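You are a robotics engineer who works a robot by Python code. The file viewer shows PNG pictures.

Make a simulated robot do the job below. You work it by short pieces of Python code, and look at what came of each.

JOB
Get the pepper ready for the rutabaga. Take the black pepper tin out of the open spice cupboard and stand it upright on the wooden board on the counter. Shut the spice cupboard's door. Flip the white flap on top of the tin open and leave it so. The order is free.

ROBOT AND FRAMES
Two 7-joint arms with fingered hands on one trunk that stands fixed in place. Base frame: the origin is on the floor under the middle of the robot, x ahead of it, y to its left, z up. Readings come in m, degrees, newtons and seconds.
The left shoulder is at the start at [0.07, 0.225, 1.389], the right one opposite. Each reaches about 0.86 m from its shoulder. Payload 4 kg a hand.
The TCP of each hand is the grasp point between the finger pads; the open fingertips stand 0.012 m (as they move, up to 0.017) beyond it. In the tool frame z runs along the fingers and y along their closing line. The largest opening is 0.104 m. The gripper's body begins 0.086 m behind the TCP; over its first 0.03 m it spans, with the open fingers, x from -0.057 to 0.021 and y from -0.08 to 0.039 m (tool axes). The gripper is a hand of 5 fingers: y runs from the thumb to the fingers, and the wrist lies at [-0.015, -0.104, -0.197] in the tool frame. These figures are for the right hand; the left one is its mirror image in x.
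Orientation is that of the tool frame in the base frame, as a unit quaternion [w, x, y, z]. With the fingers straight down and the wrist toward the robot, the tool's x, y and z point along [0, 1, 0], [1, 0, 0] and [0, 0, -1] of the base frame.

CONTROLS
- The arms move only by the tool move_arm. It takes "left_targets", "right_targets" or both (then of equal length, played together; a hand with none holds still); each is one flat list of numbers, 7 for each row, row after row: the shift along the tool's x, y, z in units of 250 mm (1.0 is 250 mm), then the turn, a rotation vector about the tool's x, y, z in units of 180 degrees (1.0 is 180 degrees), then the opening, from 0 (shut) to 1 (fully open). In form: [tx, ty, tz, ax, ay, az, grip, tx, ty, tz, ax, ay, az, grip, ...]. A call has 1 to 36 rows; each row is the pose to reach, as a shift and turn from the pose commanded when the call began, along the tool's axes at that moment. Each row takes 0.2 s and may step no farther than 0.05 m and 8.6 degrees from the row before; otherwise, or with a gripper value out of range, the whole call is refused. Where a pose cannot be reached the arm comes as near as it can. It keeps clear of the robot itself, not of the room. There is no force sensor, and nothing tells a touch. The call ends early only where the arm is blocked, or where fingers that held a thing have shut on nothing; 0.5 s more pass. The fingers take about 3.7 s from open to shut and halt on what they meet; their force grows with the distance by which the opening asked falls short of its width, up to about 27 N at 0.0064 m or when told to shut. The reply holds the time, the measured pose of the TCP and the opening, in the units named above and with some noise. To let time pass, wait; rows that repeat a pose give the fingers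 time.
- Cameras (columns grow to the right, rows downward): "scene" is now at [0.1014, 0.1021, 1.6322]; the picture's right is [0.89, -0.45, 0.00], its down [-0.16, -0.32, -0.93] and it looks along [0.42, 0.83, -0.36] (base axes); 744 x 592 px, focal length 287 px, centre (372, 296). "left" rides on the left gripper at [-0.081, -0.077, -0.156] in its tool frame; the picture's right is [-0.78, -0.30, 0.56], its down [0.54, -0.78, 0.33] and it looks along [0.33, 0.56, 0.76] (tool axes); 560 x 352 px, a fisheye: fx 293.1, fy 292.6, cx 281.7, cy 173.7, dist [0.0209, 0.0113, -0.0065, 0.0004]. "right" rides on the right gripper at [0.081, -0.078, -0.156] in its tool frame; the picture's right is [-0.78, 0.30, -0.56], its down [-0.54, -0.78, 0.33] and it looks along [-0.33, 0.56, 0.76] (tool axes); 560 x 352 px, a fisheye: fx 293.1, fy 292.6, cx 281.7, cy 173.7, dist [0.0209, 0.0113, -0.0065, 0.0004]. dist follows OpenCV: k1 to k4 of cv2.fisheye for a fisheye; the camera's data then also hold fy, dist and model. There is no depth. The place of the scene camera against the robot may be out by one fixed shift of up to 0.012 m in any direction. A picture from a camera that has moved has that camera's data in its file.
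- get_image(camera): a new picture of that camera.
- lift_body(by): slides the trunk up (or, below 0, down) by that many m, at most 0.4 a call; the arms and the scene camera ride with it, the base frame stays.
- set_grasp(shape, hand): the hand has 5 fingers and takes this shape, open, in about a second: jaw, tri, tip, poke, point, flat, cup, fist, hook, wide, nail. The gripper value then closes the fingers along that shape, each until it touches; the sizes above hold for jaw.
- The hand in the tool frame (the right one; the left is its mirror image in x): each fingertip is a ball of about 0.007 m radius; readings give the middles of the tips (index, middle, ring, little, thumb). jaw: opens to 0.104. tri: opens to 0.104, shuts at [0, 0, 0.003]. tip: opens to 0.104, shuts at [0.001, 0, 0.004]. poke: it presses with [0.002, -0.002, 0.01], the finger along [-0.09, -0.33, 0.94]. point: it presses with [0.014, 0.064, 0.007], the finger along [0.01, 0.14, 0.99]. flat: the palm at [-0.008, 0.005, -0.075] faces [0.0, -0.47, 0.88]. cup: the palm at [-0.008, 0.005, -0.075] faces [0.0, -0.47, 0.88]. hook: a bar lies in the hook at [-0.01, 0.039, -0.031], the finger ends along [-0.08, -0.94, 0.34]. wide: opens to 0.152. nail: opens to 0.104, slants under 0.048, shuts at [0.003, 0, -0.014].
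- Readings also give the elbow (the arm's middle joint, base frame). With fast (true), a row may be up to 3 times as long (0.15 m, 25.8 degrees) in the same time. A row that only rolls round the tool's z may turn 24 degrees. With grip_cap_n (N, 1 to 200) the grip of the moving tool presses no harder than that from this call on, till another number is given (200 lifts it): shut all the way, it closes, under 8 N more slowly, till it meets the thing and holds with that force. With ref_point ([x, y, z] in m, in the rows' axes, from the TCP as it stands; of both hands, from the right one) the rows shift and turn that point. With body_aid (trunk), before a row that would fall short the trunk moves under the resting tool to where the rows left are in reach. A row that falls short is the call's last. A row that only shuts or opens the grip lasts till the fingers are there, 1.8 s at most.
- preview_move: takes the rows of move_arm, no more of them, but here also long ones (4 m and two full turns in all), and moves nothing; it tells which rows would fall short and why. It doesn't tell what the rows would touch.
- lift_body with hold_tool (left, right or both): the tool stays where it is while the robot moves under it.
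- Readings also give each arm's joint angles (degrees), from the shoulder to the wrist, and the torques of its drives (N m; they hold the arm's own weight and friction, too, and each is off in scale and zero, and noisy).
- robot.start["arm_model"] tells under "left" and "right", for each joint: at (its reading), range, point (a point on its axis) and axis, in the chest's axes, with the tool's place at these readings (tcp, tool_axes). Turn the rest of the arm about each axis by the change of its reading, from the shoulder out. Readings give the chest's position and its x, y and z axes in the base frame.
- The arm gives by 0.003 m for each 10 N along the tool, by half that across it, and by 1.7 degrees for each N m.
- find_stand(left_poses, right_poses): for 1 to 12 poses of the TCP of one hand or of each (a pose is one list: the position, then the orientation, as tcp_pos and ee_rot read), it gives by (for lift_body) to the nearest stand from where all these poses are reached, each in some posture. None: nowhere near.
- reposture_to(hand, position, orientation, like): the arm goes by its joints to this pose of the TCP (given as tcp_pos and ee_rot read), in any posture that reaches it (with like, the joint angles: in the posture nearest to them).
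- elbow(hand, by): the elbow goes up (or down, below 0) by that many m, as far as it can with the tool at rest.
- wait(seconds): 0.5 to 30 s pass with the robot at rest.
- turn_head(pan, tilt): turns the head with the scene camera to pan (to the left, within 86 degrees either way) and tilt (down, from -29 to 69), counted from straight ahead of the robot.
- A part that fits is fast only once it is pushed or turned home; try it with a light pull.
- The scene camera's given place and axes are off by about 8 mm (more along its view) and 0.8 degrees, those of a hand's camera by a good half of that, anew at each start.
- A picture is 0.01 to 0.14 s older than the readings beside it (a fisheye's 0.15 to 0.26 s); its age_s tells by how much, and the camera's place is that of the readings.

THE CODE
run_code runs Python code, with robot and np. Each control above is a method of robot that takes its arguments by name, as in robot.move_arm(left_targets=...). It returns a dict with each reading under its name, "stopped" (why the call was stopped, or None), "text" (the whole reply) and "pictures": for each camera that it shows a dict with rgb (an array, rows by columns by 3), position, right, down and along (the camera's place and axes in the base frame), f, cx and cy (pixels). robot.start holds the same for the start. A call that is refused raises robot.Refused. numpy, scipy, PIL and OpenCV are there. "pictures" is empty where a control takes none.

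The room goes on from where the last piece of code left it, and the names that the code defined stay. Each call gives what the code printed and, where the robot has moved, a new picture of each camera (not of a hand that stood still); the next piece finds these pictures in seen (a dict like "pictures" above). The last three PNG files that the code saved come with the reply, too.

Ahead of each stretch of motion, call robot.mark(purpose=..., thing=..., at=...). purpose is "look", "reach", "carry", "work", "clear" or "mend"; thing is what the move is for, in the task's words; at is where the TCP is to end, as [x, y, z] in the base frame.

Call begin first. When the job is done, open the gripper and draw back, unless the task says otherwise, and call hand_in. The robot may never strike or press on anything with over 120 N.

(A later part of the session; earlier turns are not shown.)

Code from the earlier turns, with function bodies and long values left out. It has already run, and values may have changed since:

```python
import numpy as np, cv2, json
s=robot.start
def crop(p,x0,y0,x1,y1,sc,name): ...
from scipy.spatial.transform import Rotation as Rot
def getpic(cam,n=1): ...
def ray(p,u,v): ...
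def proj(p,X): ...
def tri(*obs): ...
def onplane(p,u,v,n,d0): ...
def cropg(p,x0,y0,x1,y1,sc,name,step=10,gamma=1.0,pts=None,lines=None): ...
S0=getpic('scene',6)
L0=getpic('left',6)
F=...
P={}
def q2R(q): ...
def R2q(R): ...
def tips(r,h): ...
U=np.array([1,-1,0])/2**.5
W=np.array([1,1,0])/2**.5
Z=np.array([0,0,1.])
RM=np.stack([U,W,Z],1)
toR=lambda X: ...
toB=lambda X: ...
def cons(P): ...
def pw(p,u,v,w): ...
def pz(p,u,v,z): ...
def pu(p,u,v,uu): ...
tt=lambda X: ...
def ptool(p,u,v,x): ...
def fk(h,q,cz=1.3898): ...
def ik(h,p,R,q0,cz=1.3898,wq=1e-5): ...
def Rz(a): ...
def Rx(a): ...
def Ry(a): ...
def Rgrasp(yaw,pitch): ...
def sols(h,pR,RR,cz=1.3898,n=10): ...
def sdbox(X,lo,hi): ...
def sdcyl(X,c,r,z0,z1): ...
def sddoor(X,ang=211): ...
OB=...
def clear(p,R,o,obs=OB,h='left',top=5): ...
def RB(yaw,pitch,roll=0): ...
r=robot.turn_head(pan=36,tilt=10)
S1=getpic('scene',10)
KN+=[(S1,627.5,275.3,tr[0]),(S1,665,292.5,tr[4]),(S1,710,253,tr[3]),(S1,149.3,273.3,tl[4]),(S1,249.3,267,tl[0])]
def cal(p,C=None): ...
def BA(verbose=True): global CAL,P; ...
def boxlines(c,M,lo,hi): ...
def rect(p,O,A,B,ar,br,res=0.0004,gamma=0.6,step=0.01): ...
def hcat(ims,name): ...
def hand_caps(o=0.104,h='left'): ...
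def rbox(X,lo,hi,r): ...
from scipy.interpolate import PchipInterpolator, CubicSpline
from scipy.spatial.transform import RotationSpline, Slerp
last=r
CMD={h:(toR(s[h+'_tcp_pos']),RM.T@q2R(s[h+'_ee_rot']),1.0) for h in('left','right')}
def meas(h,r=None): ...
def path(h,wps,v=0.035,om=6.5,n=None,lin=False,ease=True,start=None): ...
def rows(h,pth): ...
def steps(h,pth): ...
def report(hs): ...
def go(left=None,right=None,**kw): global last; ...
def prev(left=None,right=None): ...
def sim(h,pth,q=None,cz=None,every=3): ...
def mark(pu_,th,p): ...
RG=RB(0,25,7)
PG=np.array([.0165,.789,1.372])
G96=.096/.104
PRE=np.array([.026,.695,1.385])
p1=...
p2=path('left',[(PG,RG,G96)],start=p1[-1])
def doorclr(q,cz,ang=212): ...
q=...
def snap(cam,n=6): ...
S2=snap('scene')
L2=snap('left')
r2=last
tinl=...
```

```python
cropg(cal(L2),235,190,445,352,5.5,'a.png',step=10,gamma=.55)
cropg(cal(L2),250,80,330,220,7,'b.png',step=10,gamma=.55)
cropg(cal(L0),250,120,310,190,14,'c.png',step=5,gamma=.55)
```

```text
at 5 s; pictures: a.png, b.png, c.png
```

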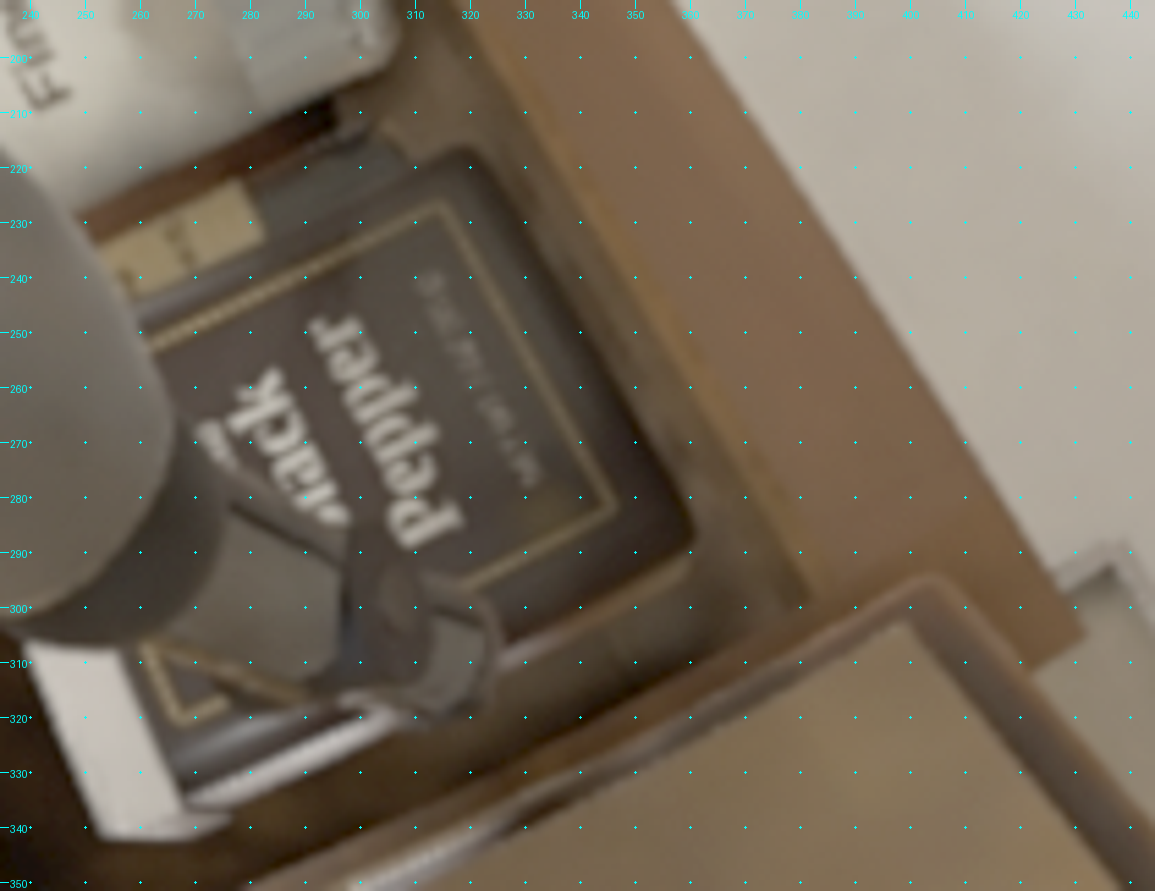

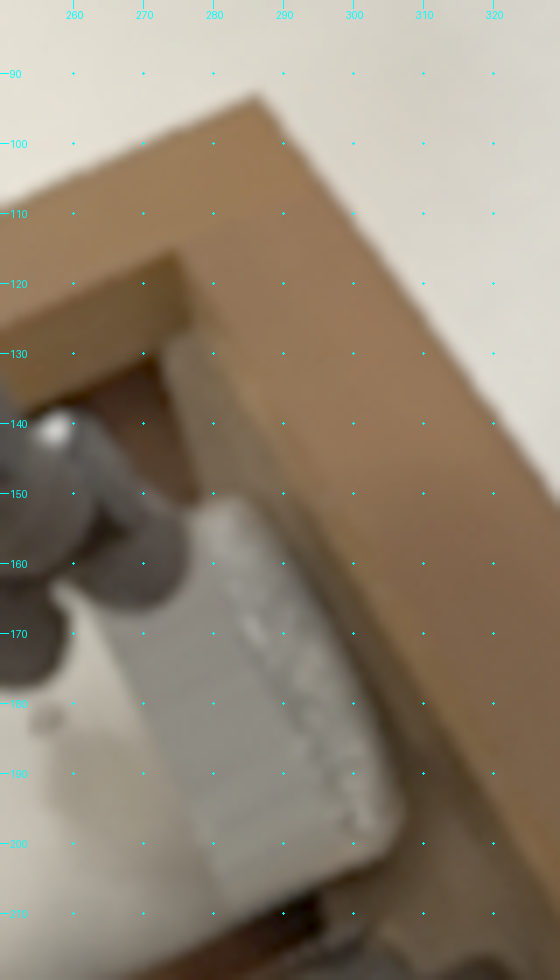

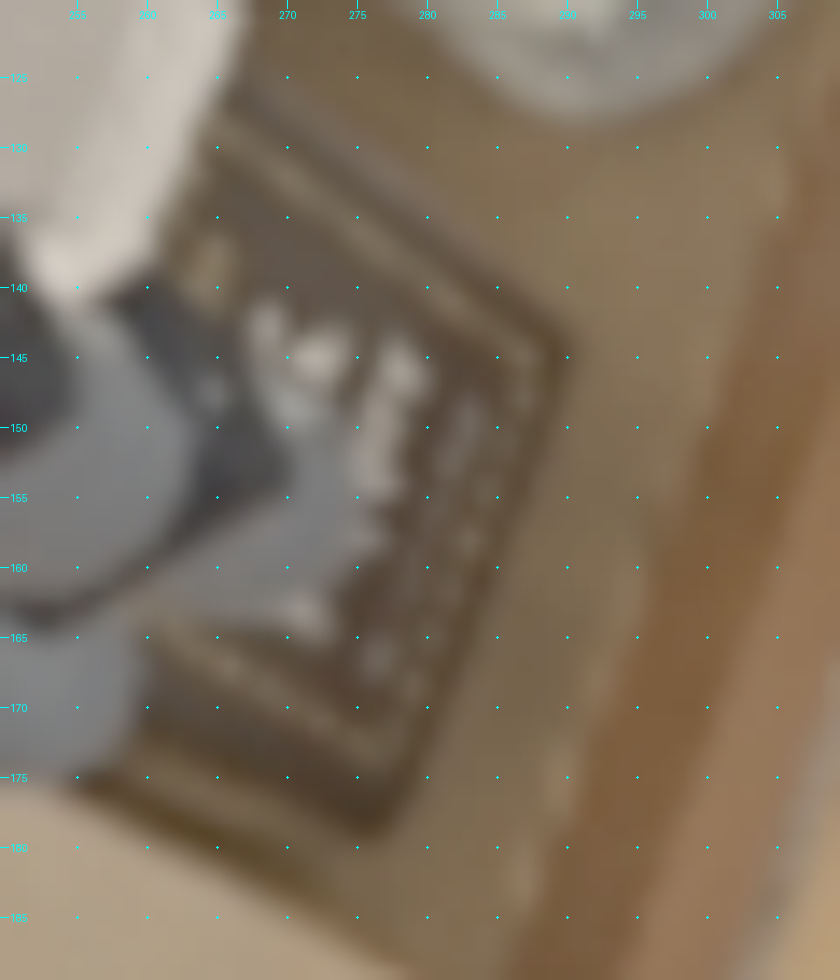

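```python
F['lab_br']=[(S0,476.8,312.3),(S1,325.7,372.3),(L0,287.6,145),(L2,314.7,226.5)]
F['lab_bl']=[(S0,450,309.5),(S1,299.7,374.3),(L0,277.2,173.7),(L2,345.8,282)]
F['lab_tl']=[(S0,452.7,278.7),(S1,297.7,343.3),(L2,267.7,320.7)]
F['cup_br_out'].append((L2,286.3,92.7));F['cup_br_in'].append((L2,274.8,115.3))
F['cup_bl_out']=[(S0,423.7,328),(S1,273.5,401.5),(L2,432,305)]
F['door_hin']=[(S0,429,325.5),(S1,277.6,397),(L2,399,301.7),(L0,300,200)]
F['burn1'].append((L2,409.5,26.3))
t2=tips(r2,'left')
KN+=[(L2,268,158.3,t2[0]),(L2,251,169,t2[1]),(L2,232.7,178.5,t2[2])]
BA()
S=cal(S0);L=cal(L0);S1c=cal(S1);L2c=cal(L2)
hcat([rect(p,W*.777,U,Z,(-.07,.11),(1.32,1.48),res=.0003) for p in(S1c,L2c)],'a.png')
```

```text
scene [ 3.6  2.9 -8. ] [-0.05  0.31  0.35]
left [-0.4  1.3  1.2] [-0.12  0.45 -0.47]
right [6.2 3.1 6.3] [ 0.   -0.33  0.27]
shift [-4.3 -0.5 -3.9] [ 0.  0. -0.]
cup_br_out [0.1811 0.7345 1.3168] [0.4, 0.4, 0.4, 0.2, 0.1]
cup_br_in [0.1573 0.7357 1.3412] [0.3, 0.9, 0.2, 0.2, 0.2]
tin_bot_r [0.0551 0.7795 1.3453] [0.7, 0.7, 0.2]
tin_bot_l [-0.0233  0.7776  1.3454] [0.1, 0.1, 0.1]
tab [0.0635 0.7912 1.4499] [0.2, 0.1, 0.2]
lid_br [0.0592 0.7717 1.4355] [0.2, 0.2, 0.1]
burn1 [0.3966 0.876  0.9222] [0.3, 0.5, 0.1, 0.3]
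burn2 [0.3958 0.5807 0.9228] [0.3, 0.3, 0.6]
board_fr [0.1305 0.7367 0.9389] [0.2, 0.9, 0.7]
board_br [0.1308 0.982  0.9387] [0.2, 0.5, 0.3, 0.1]
board_fl [-0.2186  0.7365  0.9395] [0.8, 0.7]
green [0.0425 0.6619 1.0138] [0.2, 0.0, 0.4]
blue [-0.0489  0.5647  0.986 ] [0.1, 0.1]
yog [-0.0841  0.6613  1.0382] [0.1, 0.1]
butter [0.0962 0.5516 0.9275] [0.2, 0.2, 0.3]
salt_top [0.1147 0.7915 1.4766] [0.4, 0.1, 0.6]
pin1 [0.1357 0.7514 1.5165] [0.2, 0.2]
hood_b [0.271  0.5126 1.4586] [0.2, 0.1, 0.2]
hood_t [0.2706 0.5117 1.5437] [0.4, 0.1, 0.5]
burn3 [0.6717 0.5766 0.9229] [1.9, 0.8, 0.1]
latch_tl [-0.2146  0.604   1.5163] [0.6, 0.2, 0.3]
latch_bl [-0.2149  0.6041  1.4849] [0.3, 0.3, 0.1]
burn4 [0.6683 0.8712 0.9259] [0.5, 0.9]
open_bl [-0.0424  0.7325  1.3431] [0.2, 0.2]
door_f [-0.2212  0.6066  1.3426] [0.2, 0.3]
lab_br [0.0456 0.7739 1.357 ] [0.1, 0.1, 0.1, 0.1]
lab_bl [-0.0138  0.7727  1.3571] [0.3, 0.2, 0.1, 0.2]
lab_tl [-0.0143  0.7741  1.4313] [0.1, 0.1, 0.0]
cup_bl_out [-0.0675  0.7395  1.3143] [0.8, 0.4, 0.1]
door_hin [-0.0517  0.7118  1.3411] [1.1, 1.6, 0.2, 2.4]
[0.7, 0.1, 1.3, 1.0, 0.9, 1.9, 1.3, 0.4, 3.4, 0.6, 0.8, 0.7, 1.0, 0.9, 1.3, 1.8, 0.7, 0.6, 1.3, 1.3, 1.5]
at 5 s; pictures: a.png
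```

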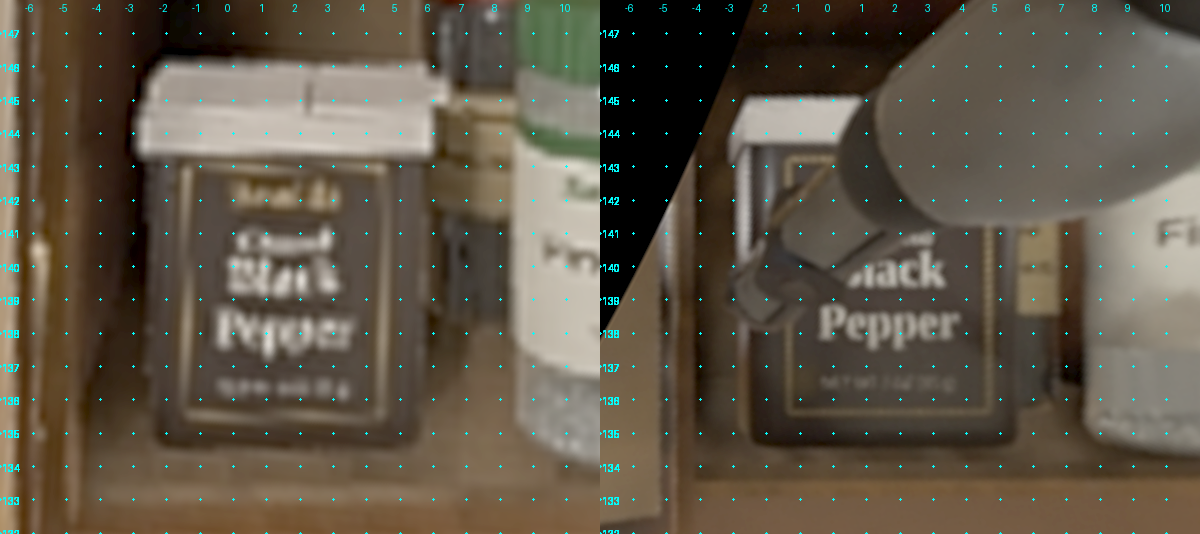

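```python
OFF=np.array([.0006,.0013,-.0003])
G93=.0925/.104
PG=np.array([.017,.787,1.374])+OFF
pts=[(.0255,.708,1.383),(.0245,.728,1.379),(.024,.746,1.376),(.0232,.758,1.375),(.0205,.768,1.374),(.018,.777,1.374),(.0172,.784,1.374),(.017,.787,1.374)]
p2=[(np.array(p)+OFF,RG,G93) for p in pts]
OB['tin']=lambda X:rbox(X,[-.025,.7735,1.347],[.0568,.8115,1.437],.003)
OB['lid']=lambda X:rbox(X,[-.0275,.7715,1.436],[.0592,.8135,1.451],.003)
OB['salt']=lambda X:sdcyl(X,[.115,.792],.029,1.344,1.476)
for p,R,g in p2: print([(round(a*1000,1),b,c) for a,b,c in clear(p-OFF,R,.094,top=3)])
q=sim('left',p2);print(doorclr(q,1.3895))
go(left=p2)
S3=snap('scene');L3=snap('left');r3=last
cropg(cal(L3),150,60,450,352,3.4,'a.png',step=20,gamma=.5)
cropg(cal(S3),240,290,400,420,6,'b.png',step=20,gamma=.6)
```

```text
[(13.1, 'thumb', 'door'), (21.4, 'thumb', 'frameL'), (30.9, 'index', 'floor')]
[(5.8, 'thumb', 'frameL'), (13.1, 'thumb', 'door'), (16.1, 'index', 'floor')]
[(3.8, 'thumb', 'frameL'), (10.4, 'thumb', 'wallL'), (11.7, 'ring', 'salt')]
[(3.6, 'thumb', 'frameL'), (4.7, 'ring', 'salt'), (8.2, 'thumb', 'tin')]
[(2.8, 'ring', 'salt'), (2.9, 'thumb', 'tin'), (3.5, 'thumb', 'frameL')]
[(2.0, 'thumb', 'tin'), (3.2, 'thumb', 'frameL'), (3.4, 'ring', 'salt')]
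[(0.4, 'thumb', 'tin'), (2.8, 'middle', 'salt'), (3.1, 'ring', 'salt')]
[(-0.4, 'thumb', 'tin'), (1.8, 'middle', 'salt'), (2.8, 'little', 'tin')]
0 [ 39. 100. -24. 122.  59. -48. -30.] e0.000 elb [-0.35  0.43  1.44] wr [-0.066  0.537  1.492]
3 [ 38.  93. -22. 112.  61. -47. -40.] e0.000 elb [-0.34  0.45  1.41] wr [-0.068  0.587  1.484]
6 [ 39.  89. -21. 106.  63. -47. -47.] e0.000 elb [-0.33  0.46  1.39] wr [-0.074  0.613  1.483]
7 [ 39.  89. -21. 106.  63. -48. -48.] e0.000 elb [-0.33  0.46  1.39] wr [-0.074  0.616  1.483]
[0.173 0.107 0.073 0.073 0.073]
t 6.9 stopped None chest [0.0005, 0.0, 1.3895]
left tcp [0.0167 0.7876 1.3733] err mm [-0.9 -0.7 -0.4] deg [-0.06 -0.02  0.15] open 0.089 
 q [37.5, 88.9, -19.9, 105.9, 63.3, -47.7, -47.7] tq [5.98, 13.78, 8.89, -0.26, -0.49, 0.71, 0.19] elbow [-0.327  0.459  1.389] 
 tips [[-0.0067, 0.0533, 0.0039], [0.0109, 0.0536, 0.0034], [0.027, 0.0541, 0.0003], [0.0422, 0.0504, -0.0153], [-0.0002, -0.0538, 0.0018]]
at 7 s; pictures: scene, left, a.png, b.png
```

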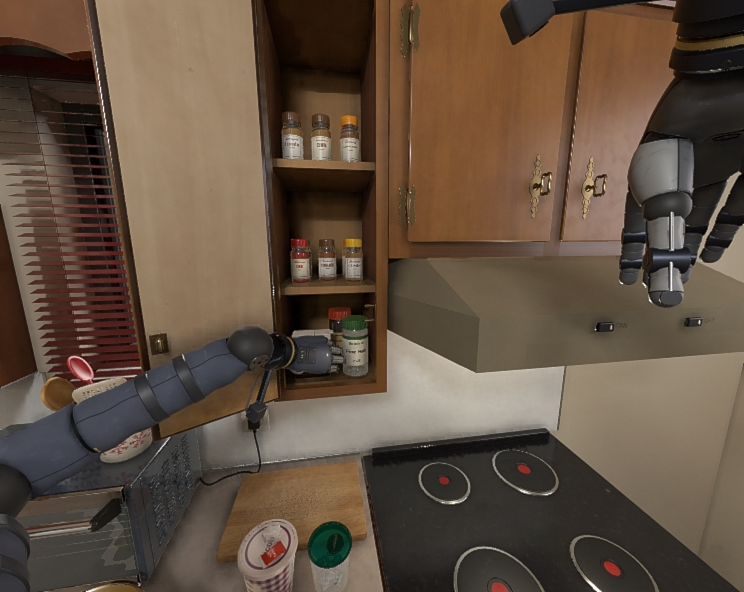

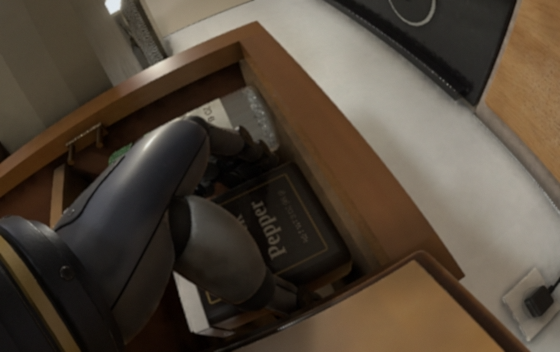

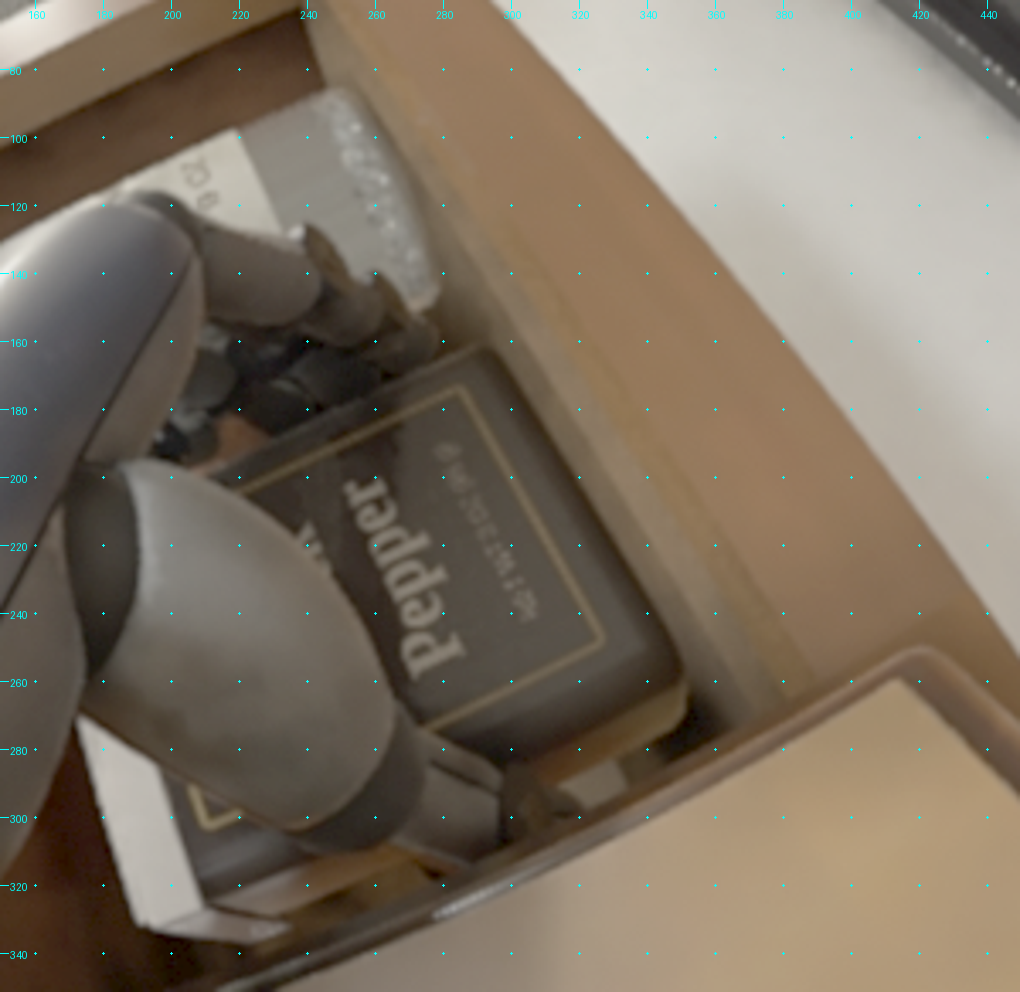

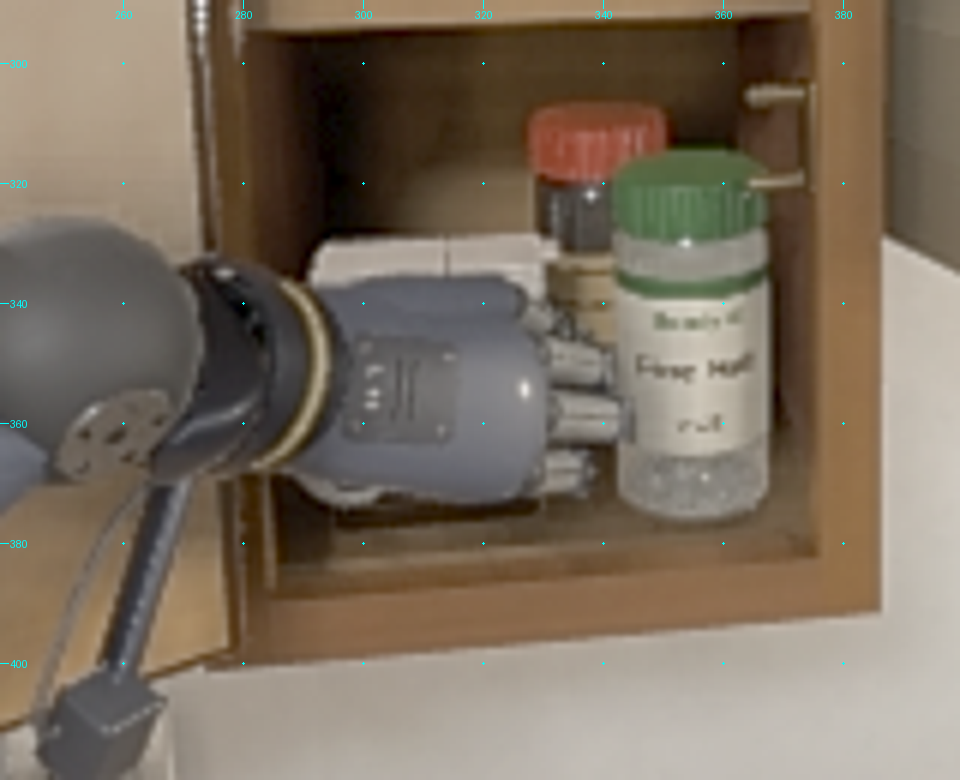

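```python
print([proj(cal(L3),P[k]).round(1) for k in('lab_br','lab_bl','lab_tl')])
go(left=[(PG,RG,0.)],grip_cap_n=22)
S4=snap('scene');L4=snap('left');r4=last
cropg(cal(L4),150,100,400,352,4,'a.png',step=10,gamma=.5,pts=[P[k] for k in('lab_br','lab_bl','lab_tl')])
cropg(cal(S4),240,290,400,420,6,'b.png',step=20,gamma=.6)
print(toR(tips(last,'left')))
```

```text
[array([283.6, 171.5]), array([326. , 247.3]), array([209.9, 302.7])]
t 8.3 stopped None chest [0.0003, 0.0, 1.3895]
left tcp [0.0153 0.7867 1.3749] err mm [-2.3 -1.6  1.2] deg [-0.02  0.06  0.2 ] open 0.0756 
 q [37.7, 88.8, -19.8, 105.8, 63.3, -48.1, -48.0] tq [6.37, 12.7, 9.0, 0.09, -0.32, 0.65, 0.19] elbow [-0.327  0.459  1.389] 
 tips [[-0.0055, 0.0437, 0.0044], [0.0107, 0.0424, 0.004], [0.027, 0.0406, 0.0001], [0.0416, 0.0431, -0.0131], [-0.0007, -0.0484, 0.0036]]
[[ 0.0579  0.7885  1.3627]
 [ 0.0584  0.795   1.3776]
 [ 0.0586  0.7983  1.3941]
 [ 0.0634  0.7925  1.4125]
 [-0.033   0.7895  1.3787]]
at 8 s; pictures: scene, left, a.png, b.png
```

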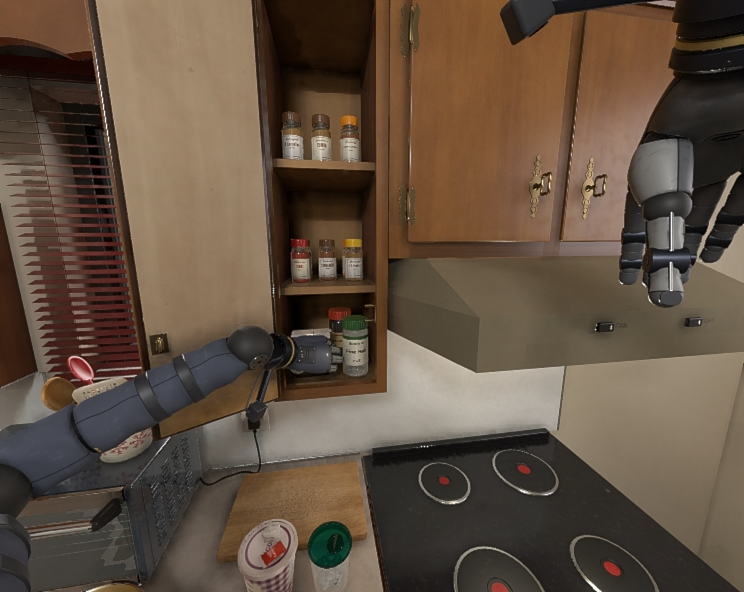

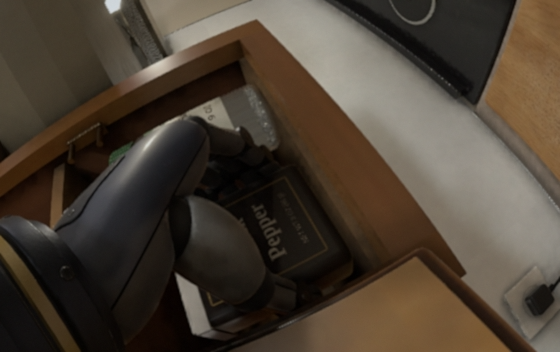

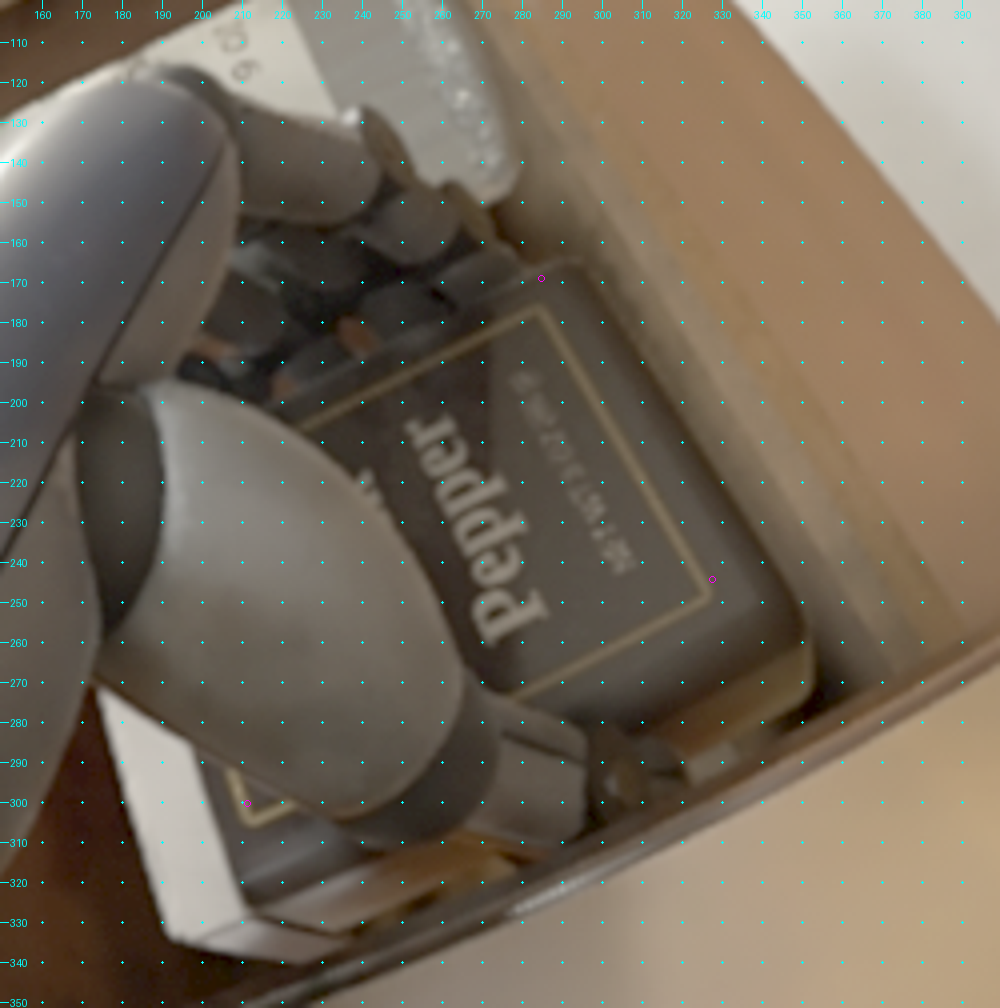

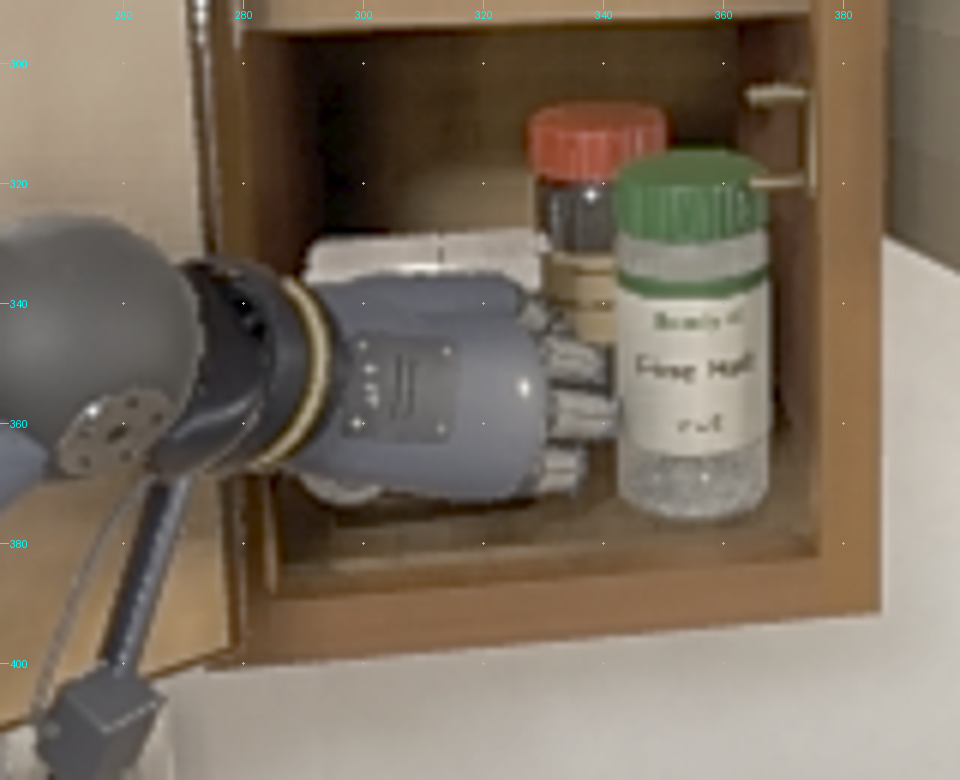

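```python
TIP=np.array([.014,.063,0.])
def RR_(yaw,slant,roll=0):
    R0_=np.array([[0,0,-1],[1,0,0],[0,-1,0.]]) # x=w,y=down,z=-u
    return Rz(yaw)@Rx(roll)@Ry(-slant)@R0_
print(RR_(0,15))
out=[(PG+[.002,-.001,.004],RG,0),(PG+[.0045,-.006,.008],RG,0),(PG+[.006,-.016,.010],RG,0),(PG+[.009,-.032,.011],RG,0),(PG+[.014,-.054,.011],RG,0),(PG+[.021,-.08,.010],RG,0),(PG+[.031,-.108,.005],RG,0)]
for PH,yw in(((.17,.50,1.14),-35),((.24,.47,1.18),-40),((.3,.42,1.2),-45)):
    PH=np.array(PH);RH=Rz(yw)@RG;print('==',PH,yw)
    pb=out+path('left',[(np.array([.1,.61,1.34]),Rz(-8)@RG,0),(PH,RH,0)],start=out[-1])
    q=sim('left',pb,every=5)
    tab=PH+Rz(yw)@[.047,.005,.075]
    Rr=RR_(yw,15);pr=tab+Rz(yw)@[.03,0,-.01]-Rr@TIP
    pa=path('right',[(pr,Rr,1)]);print(' right',pr);sim('right',pa,every=5)
```

```text
[[ 0.      0.2588 -0.9659]
 [ 1.      0.      0.    ]
 [ 0.     -0.9659 -0.2588]]
== [0.17 0.5  1.14] -35
0 [ 39.  87. -19. 106.  63. -49. -49.] e0.000 elb [-0.32  0.46  1.38] wr [-0.072  0.615  1.487]
5 [ 39.  94. -21. 122.  58. -53. -31.] e0.000 elb [-0.34  0.44  1.41] wr [-0.053  0.536  1.493]
10 [ 37.  85. -22. 138.  46. -62. -21.] e0.000 elb [-0.32  0.47  1.37] wr [-0.015  0.45   1.446]
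13 [ 28.  83. -28. 143.  33. -52. -19.] e0.005 elb [-0.31  0.47  1.35] wr [-0.005  0.426  1.38 ]
14 [ 24.  81. -31. 143.  27. -48. -19.] e0.006 elb [-0.31  0.47  1.34] wr [-0.002  0.422  1.351]
15 [ 19.  79. -33. 143.  19. -44. -18.] e0.002 elb [-0.31  0.46  1.33] wr [-0.002  0.414  1.319]
18 [  9.  74. -38. 138.   5. -33. -19.] e0.000 elb [-0.31  0.45  1.29] wr [-0.004  0.411  1.249]
 right [0.2146 0.4578 1.2659]
0 [ 143.    8.  -82.   68.  -77.  105. -115.] e0.000 elb [0.37 0.01 1.65] wr [0.239 0.242 1.814]
5 [132.   9. -85.  74. -69. 100. -86.] e0.000 elb [0.4  0.04 1.61] wr [0.273 0.297 1.731]
10 [119.  11. -88.  82. -63.  85. -59.] e0.000 elb [0.44 0.06 1.55] wr [0.312 0.334 1.616]
15 [104.  14. -92.  89. -63.  63. -38.] e0.000 elb [0.47 0.07 1.47] wr [0.337 0.35  1.478]
18 [ 97.  14. -94.  90. -64.  53. -31.] e0.000 elb [0.48 0.07 1.43] wr [0.34  0.352 1.418]
== [0.24 0.47 1.18] -40
0 [ 39.  87. -19. 106.  63. -49. -49.] e0.000 elb [-0.32  0.46  1.38] wr [-0.072  0.615  1.487]
5 [ 39.  94. -21. 122.  58. -53. -31.] e0.000 elb [-0.34  0.44  1.41] wr [-0.053  0.536  1.493]
10 [ 38.  85. -23. 139.  46. -62. -22.] e0.000 elb [-0.31  0.47  1.37] wr [-0.013  0.448  1.444]
15 [ 30.  67. -36. 142.  28. -54. -30.] e0.000 elb [-0.26  0.48  1.27] wr [0.033 0.402 1.341]
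18 [ 27.  60. -44. 137.  23. -46. -37.] e0.000 elb [-0.24  0.47  1.24] wr [0.059 0.397 1.289]
 right [0.2807 0.4241 1.3059]
0 [ 143.    9.  -83.   68.  -77.  105. -116.] e0.000 elb [0.37 0.01 1.65] wr [0.241 0.241 1.814]
5 [133.  11. -85.  74. -69. 101. -87.] e0.000 elb [0.41 0.03 1.61] wr [0.291 0.284 1.741]
10 [121.  17. -87.  83. -62.  88. -60.] e0.000 elb [0.46 0.03 1.55] wr [0.347 0.308 1.638]
15 [107.  23. -91.  92. -61.  67. -38.] e0.000 elb [0.5  0.02 1.48] wr [0.388 0.311 1.513]
18 [101.  25. -93.  95. -61.  57. -30.] e0.000 elb [0.51 0.02 1.45] wr [0.396 0.307 1.458]
== [0.3  0.42 1.2 ] -45
0 [ 39.  87. -19. 106.  63. -49. -49.] e0.000 elb [-0.32  0.46  1.38] wr [-0.072  0.615  1.487]
5 [ 39.  94. -21. 122.  58. -53. -31.] e0.000 elb [-0.34  0.44  1.41] wr [-0.053  0.536  1.493]
10 [ 38.  85. -23. 138.  46. -62. -22.] e0.000 elb [-0.31  0.47  1.37] wr [-0.014  0.449  1.446]
13 [ 38.  72. -30. 143.  38. -64. -26.] e0.003 elb [-0.27  0.49  1.31] wr [0.019 0.413 1.404]
14 [ 38.  67. -33. 143.  36. -64. -28.] e0.005 elb [-0.25  0.49  1.29] wr [0.032 0.405 1.389]
15 [ 38.  62. -37. 143.  32. -64. -30.] e0.004 elb [-0.23  0.49  1.27] wr [0.046 0.394 1.373]
20 [ 38.  45. -51. 135.  25. -56. -41.] e0.000 elb [-0.16  0.48  1.21] wr [0.113 0.363 1.309]
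 right [0.3366 0.3707 1.3259]
0 [ 143.    9.  -82.   69.  -78.  105. -116.] e0.000 elb [0.37 0.01 1.65] wr [0.241 0.24  1.815]
5 [134.  14. -85.  76. -69. 102. -88.] e0.000 elb [0.42 0.01 1.62] wr [0.302 0.265 1.751]
10 [123.  23. -87.  86. -62.  90. -62.] e0.000 elb [ 0.47 -0.01  1.56] wr [0.369 0.271 1.661]
15 [112.  33. -90.  97. -60.  72. -41.] e0.000 elb [ 0.51 -0.03  1.5 ] wr [0.422 0.258 1.551]
19 [104.  38. -93. 102. -60.  59. -30.] e0.000 elb [ 0.53 -0.05  1.46] wr [0.441 0.244 1.478]
at 8 s; pictures: none, as the robot has not moved
```

```python
PH=np.array([.22,.48,1.17]);YH=-38;RH=Rz(YH)@RG
mark('carry','black pepper tin',PH)
go(left=out[:4])
L5=snap('left');S5=snap('scene')
cropg(cal(L5),150,100,400,352,4,'a.png',step=10,gamma=.5)
cropg(cal(S5),240,290,400,420,6,'b.png',step=20,gamma=.6)
```

```text
t 9.6 stopped None chest [0.0001, -0.0004, 1.3895]
left tcp [0.0266 0.7529 1.385 ] err mm [-0.  -3.4  0.3] deg [-0.02  0.06  0.2 ] open 0.0742 
 q [38.1, 90.9, -19.2, 112.4, 61.2, -51.1, -41.2] tq [6.47, 12.3, 9.54, -0.83, -0.57, 0.62, 0.11] elbow [-0.331  0.452  1.4  ] 
 tips [[-0.0055, 0.0437, 0.0044], [0.0107, 0.0424, 0.004], [0.0285, 0.0408, 0.0006], [0.0416, 0.0431, -0.0131], [-0.0008, -0.048, 0.0034]]
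at 10 s; pictures: scene, left, a.png, b.png
```

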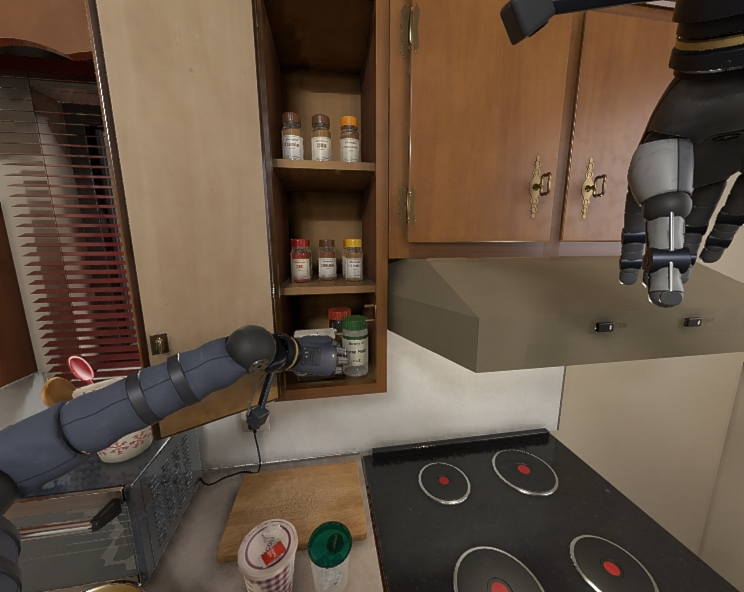

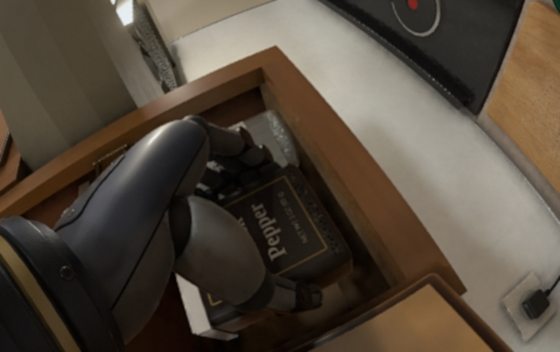

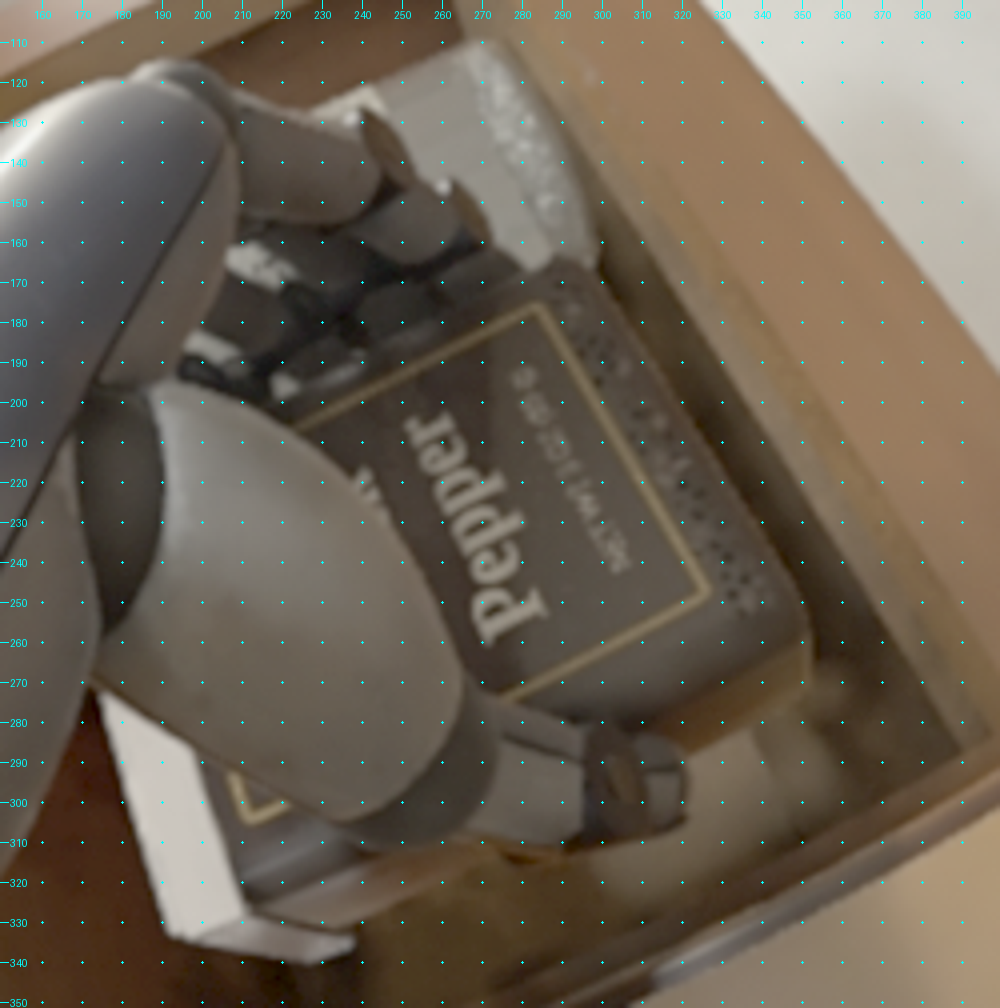

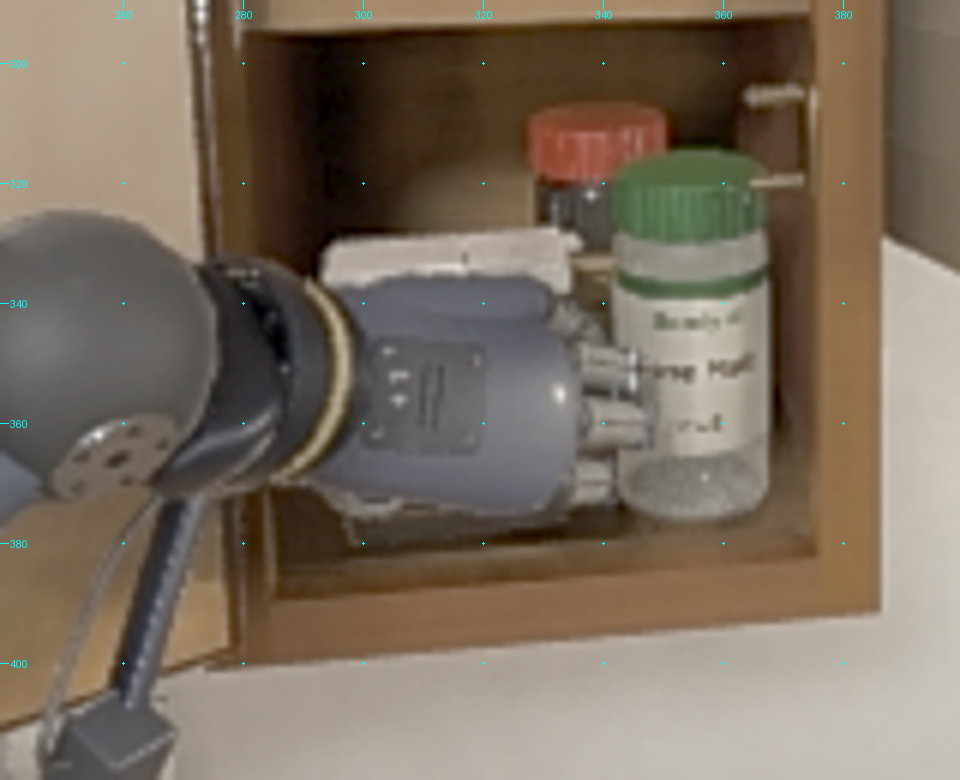

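```python
tab=PH+Rz(YH)@[.046,.003,.076]
Rr=RR_(YH,15);pr=tab+Rz(YH)@[.045,0,-.008]-Rr@TIP
mark('reach','white flap',pr)
last=robot.set_grasp(shape='point',hand='right');report(['right'])
S6=snap('scene');R6=snap('right')
cropg(cal(R6),150,60,450,352,3.4,'a.png',step=20,gamma=.6,pts=tips(last,'right'))
cropg(cal(S6),560,100,744,330,4,'b.png',step=20,gamma=.6,pts=tips(last,'right'))
pb=path('left',[(PG+[.018,-.072,.011],RG,0),(np.array([.125,.625,1.33]),Rz(-10)@RG,0),(PH,RH,0)],n=20)
pa=path('right',[(pr,Rr,1)],n=20)
print(steps('left',pb),steps('right',pa));sim('left',pb);print(np.array([p for p,_,_ in pb[:8]]))
prev(left=pb,right=pa)
```

```text
t 11.2 stopped None chest [0.0005, 0.0001, 1.3895]
right tcp [0.3007 0.323  1.6209] err mm [-0.2  0.5 -0.2] deg [-0.11 -0.11  0.  ] open 0.0 
 q [143.6, 8.4, -82.4, 67.9, -78.1, 105.2, -117.7] tq [11.87, 2.89, 5.42, -4.34, -0.72, -0.24, -0.18] elbow [0.365 0.005 1.654] 
 tips [[0.0139, 0.0625, 0.0016], [-0.0102, -0.0086, -0.0518], [-0.0254, -0.0097, -0.0582], [-0.0383, -0.0105, -0.061], [0.0182, 0.0331, -0.0272]]
(20, np.float64(0.0255), np.float64(2.74)) (20, np.float64(0.0189), np.float64(5.94))
0 [ 38.  92. -20. 113.  61. -50. -40.] e0.000 elb [-0.33  0.45  1.4 ] wr [-0.064  0.577  1.494]
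3 [ 38.  94. -20. 124.  58. -53. -31.] e0.000 elb [-0.34  0.44  1.42] wr [-0.05   0.526  1.49 ]
6 [ 40.  83. -21. 130.  50. -61. -29.] e0.000 elb [-0.31  0.47  1.37] wr [-0.014  0.491  1.461]
9 [ 38.  76. -25. 135.  43. -62. -28.] e0.000 elb [-0.29  0.48  1.33] wr [0.01  0.461 1.425]
12 [ 33.  72. -29. 139.  36. -58. -28.] e0.000 elb [-0.28  0.48  1.31] wr [0.022 0.437 1.384]
15 [ 28.  67. -34. 140.  28. -52. -31.] e0.000 elb [-0.27  0.48  1.27] wr [0.033 0.417 1.335]
18 [ 22.  63. -39. 138.  21. -44. -35.] e0.000 elb [-0.26  0.47  1.25] wr [0.041 0.402 1.285]
19 [ 21.  63. -40. 138.  20. -43. -35.] e0.000 elb [-0.26  0.46  1.24] wr [0.041 0.401 1.279]
[[0.0276 0.749  1.3847]
 [0.0308 0.7325 1.3847]
 [0.0373 0.7121 1.3846]
 [0.0483 0.6948 1.3811]
 [0.0633 0.6791 1.3736]
 [0.0806 0.6645 1.3634]
 [0.0982 0.6504 1.3516]
 [0.1144 0.6364 1.3393]]
every row is in reach
left fingertips at the last pose, as now bent (base frame): [[0.5, 0.14, 1.159], [0.507, 0.141, 1.174], [0.51, 0.141, 1.191], [0.505, 0.136, 1.209], [0.49, 0.231, 1.176]]
right fingertips at the last pose, as now bent (base frame): [[0.509, 0.095, 1.238], [0.489, 0.059, 1.32], [0.475, 0.052, 1.324], [0.462, 0.047, 1.326], [0.515, 0.076, 1.274]]
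at 11 s; pictures: scene, right, a.png, b.png
```

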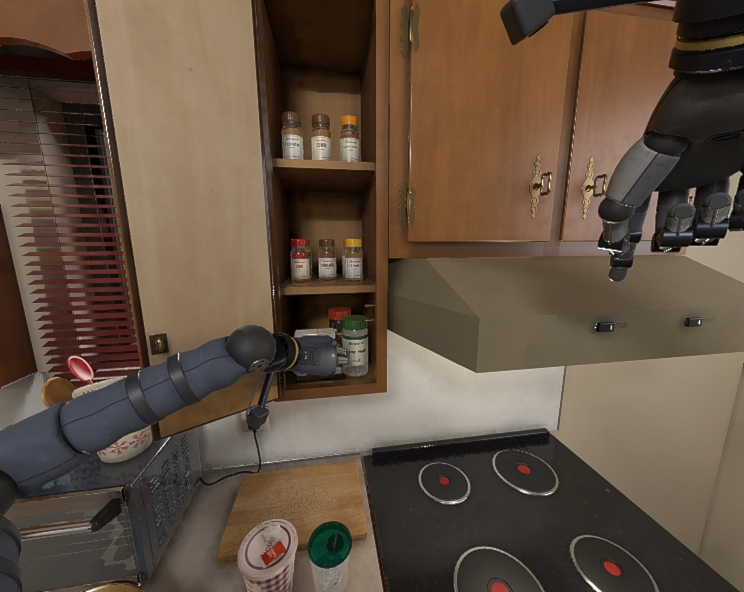

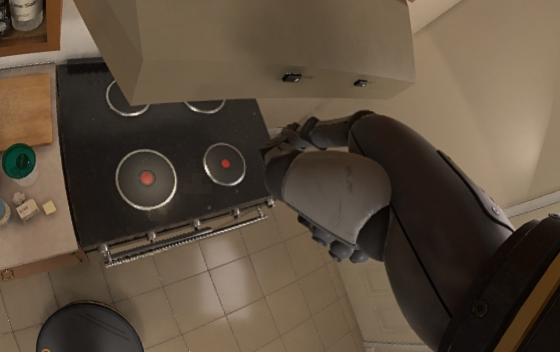

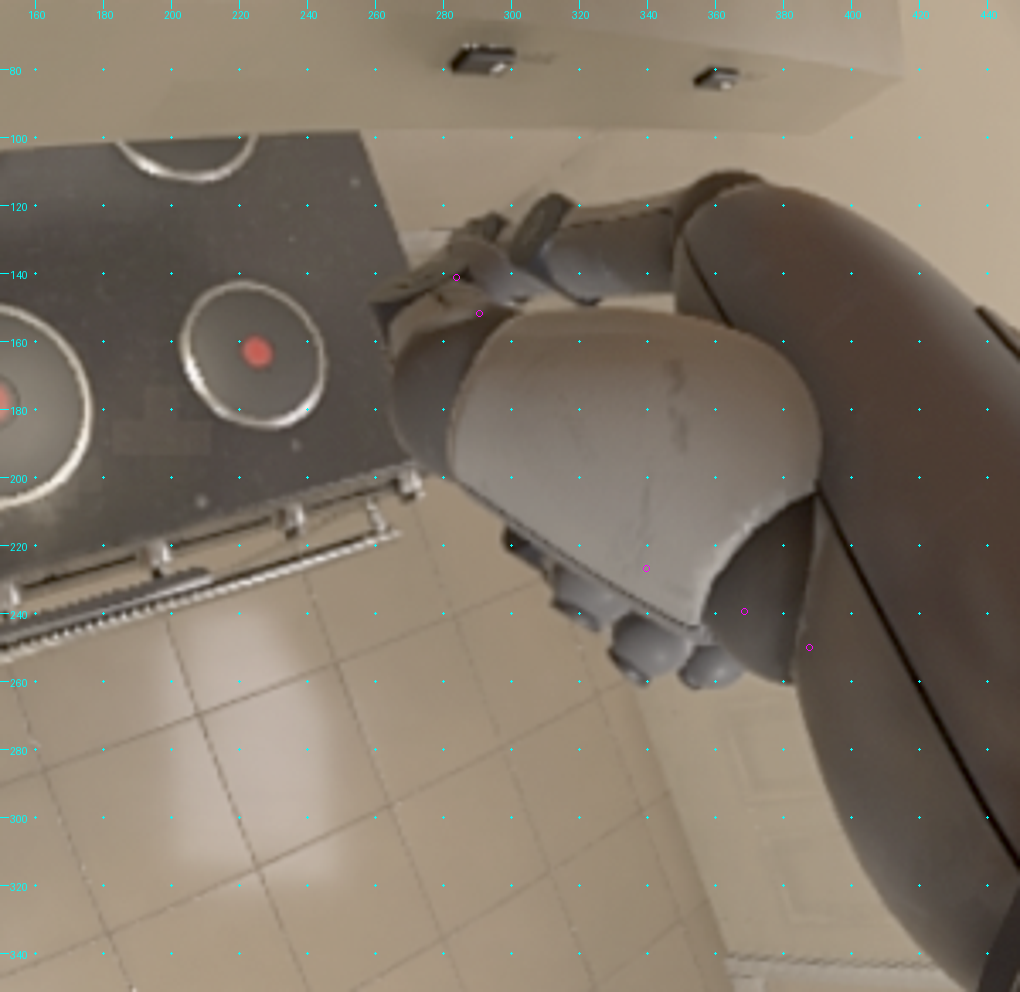

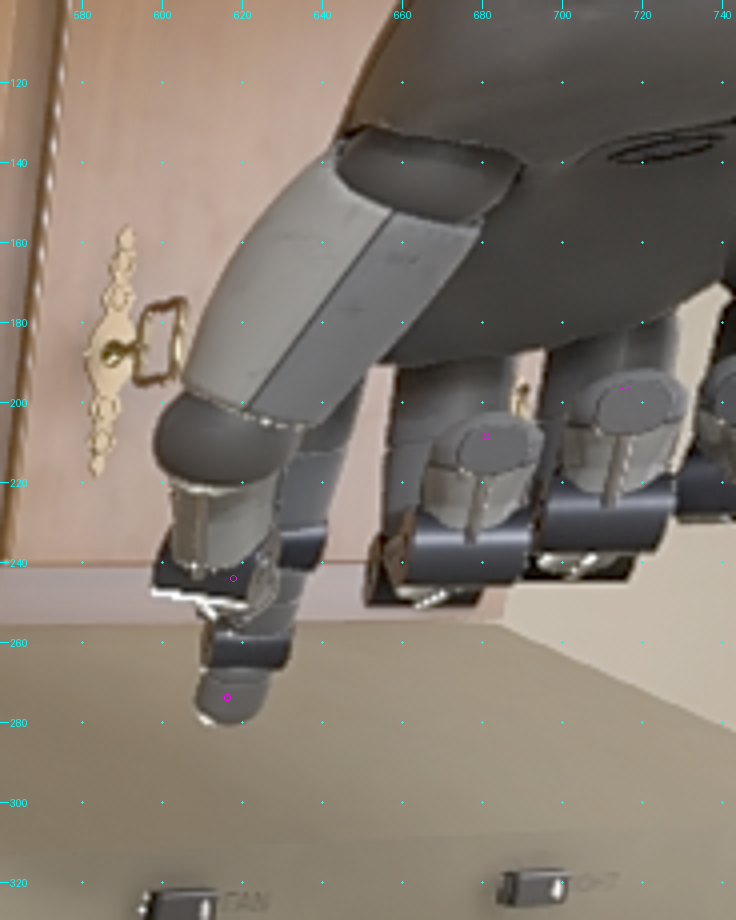

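```python
mark('carry','black pepper tin',PH)
go(left=pb,right=pa)
mark('look','white flap',PH)
last=robot.turn_head(pan=24,tilt=42)
S7=snap('scene',10);R7=snap('right',10);L7=snap('left');r7=last
tp=np.vstack([tips(last,'left'),tips(last,'right')])
c=proj(cal(S7),toB(tab)).astype(int);print(c,toR(cal(S7)['position']))
cropg(cal(S7),c[0]-70,c[1]-45,c[0]+60,c[1]+65,9,'a.png',step=10,gamma=.6,pts=tp)
cropg(cal(R7),130,80,330,280,5,'b.png',step=10,gamma=.6,pts=tp)
```

```text
t 15.7 stopped None chest [0.0006, -0.0001, 1.3898]
left tcp [0.2196 0.4772 1.1701] err mm [-0.4 -2.8  0.1] deg [ 0.09 -0.04 -0.08] open 0.0751 
 q [20.2, 62.0, -38.8, 138.3, 20.7, -44.2, -35.9] tq [6.56, 8.78, 7.07, 2.96, -0.55, 0.65, 0.15] elbow [-0.261  0.459  1.239] 
 tips [[-0.0063, 0.0431, 0.0046], [0.0107, 0.0424, 0.004], [0.027, 0.0391, -0.0001], [0.0416, 0.0431, -0.0131], [-0.0008, -0.0485, 0.0032]]
right tcp [0.2724 0.4255 1.2986] err mm [ 0.3  0.2 -0.3] deg [-0.09 -0.01  0.27] open 0.0 
 q [101.9, 23.8, -94.9, 94.2, -59.2, 56.2, -33.7] tq [16.7, 0.5, 9.33, -1.82, 0.26, -0.37, -0.19] elbow [0.505 0.023 1.453] 
 tips [[0.0143, 0.0598, 0.0018], [-0.0102, -0.0069, -0.0583], [-0.0242, -0.0089, -0.0612], [-0.0365, -0.0097, -0.0675], [0.0172, 0.031, -0.0269]]
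[401 296] [0.0691 0.1174 1.5919]
at 17 s; pictures: scene, right, left, a.png, b.png
```

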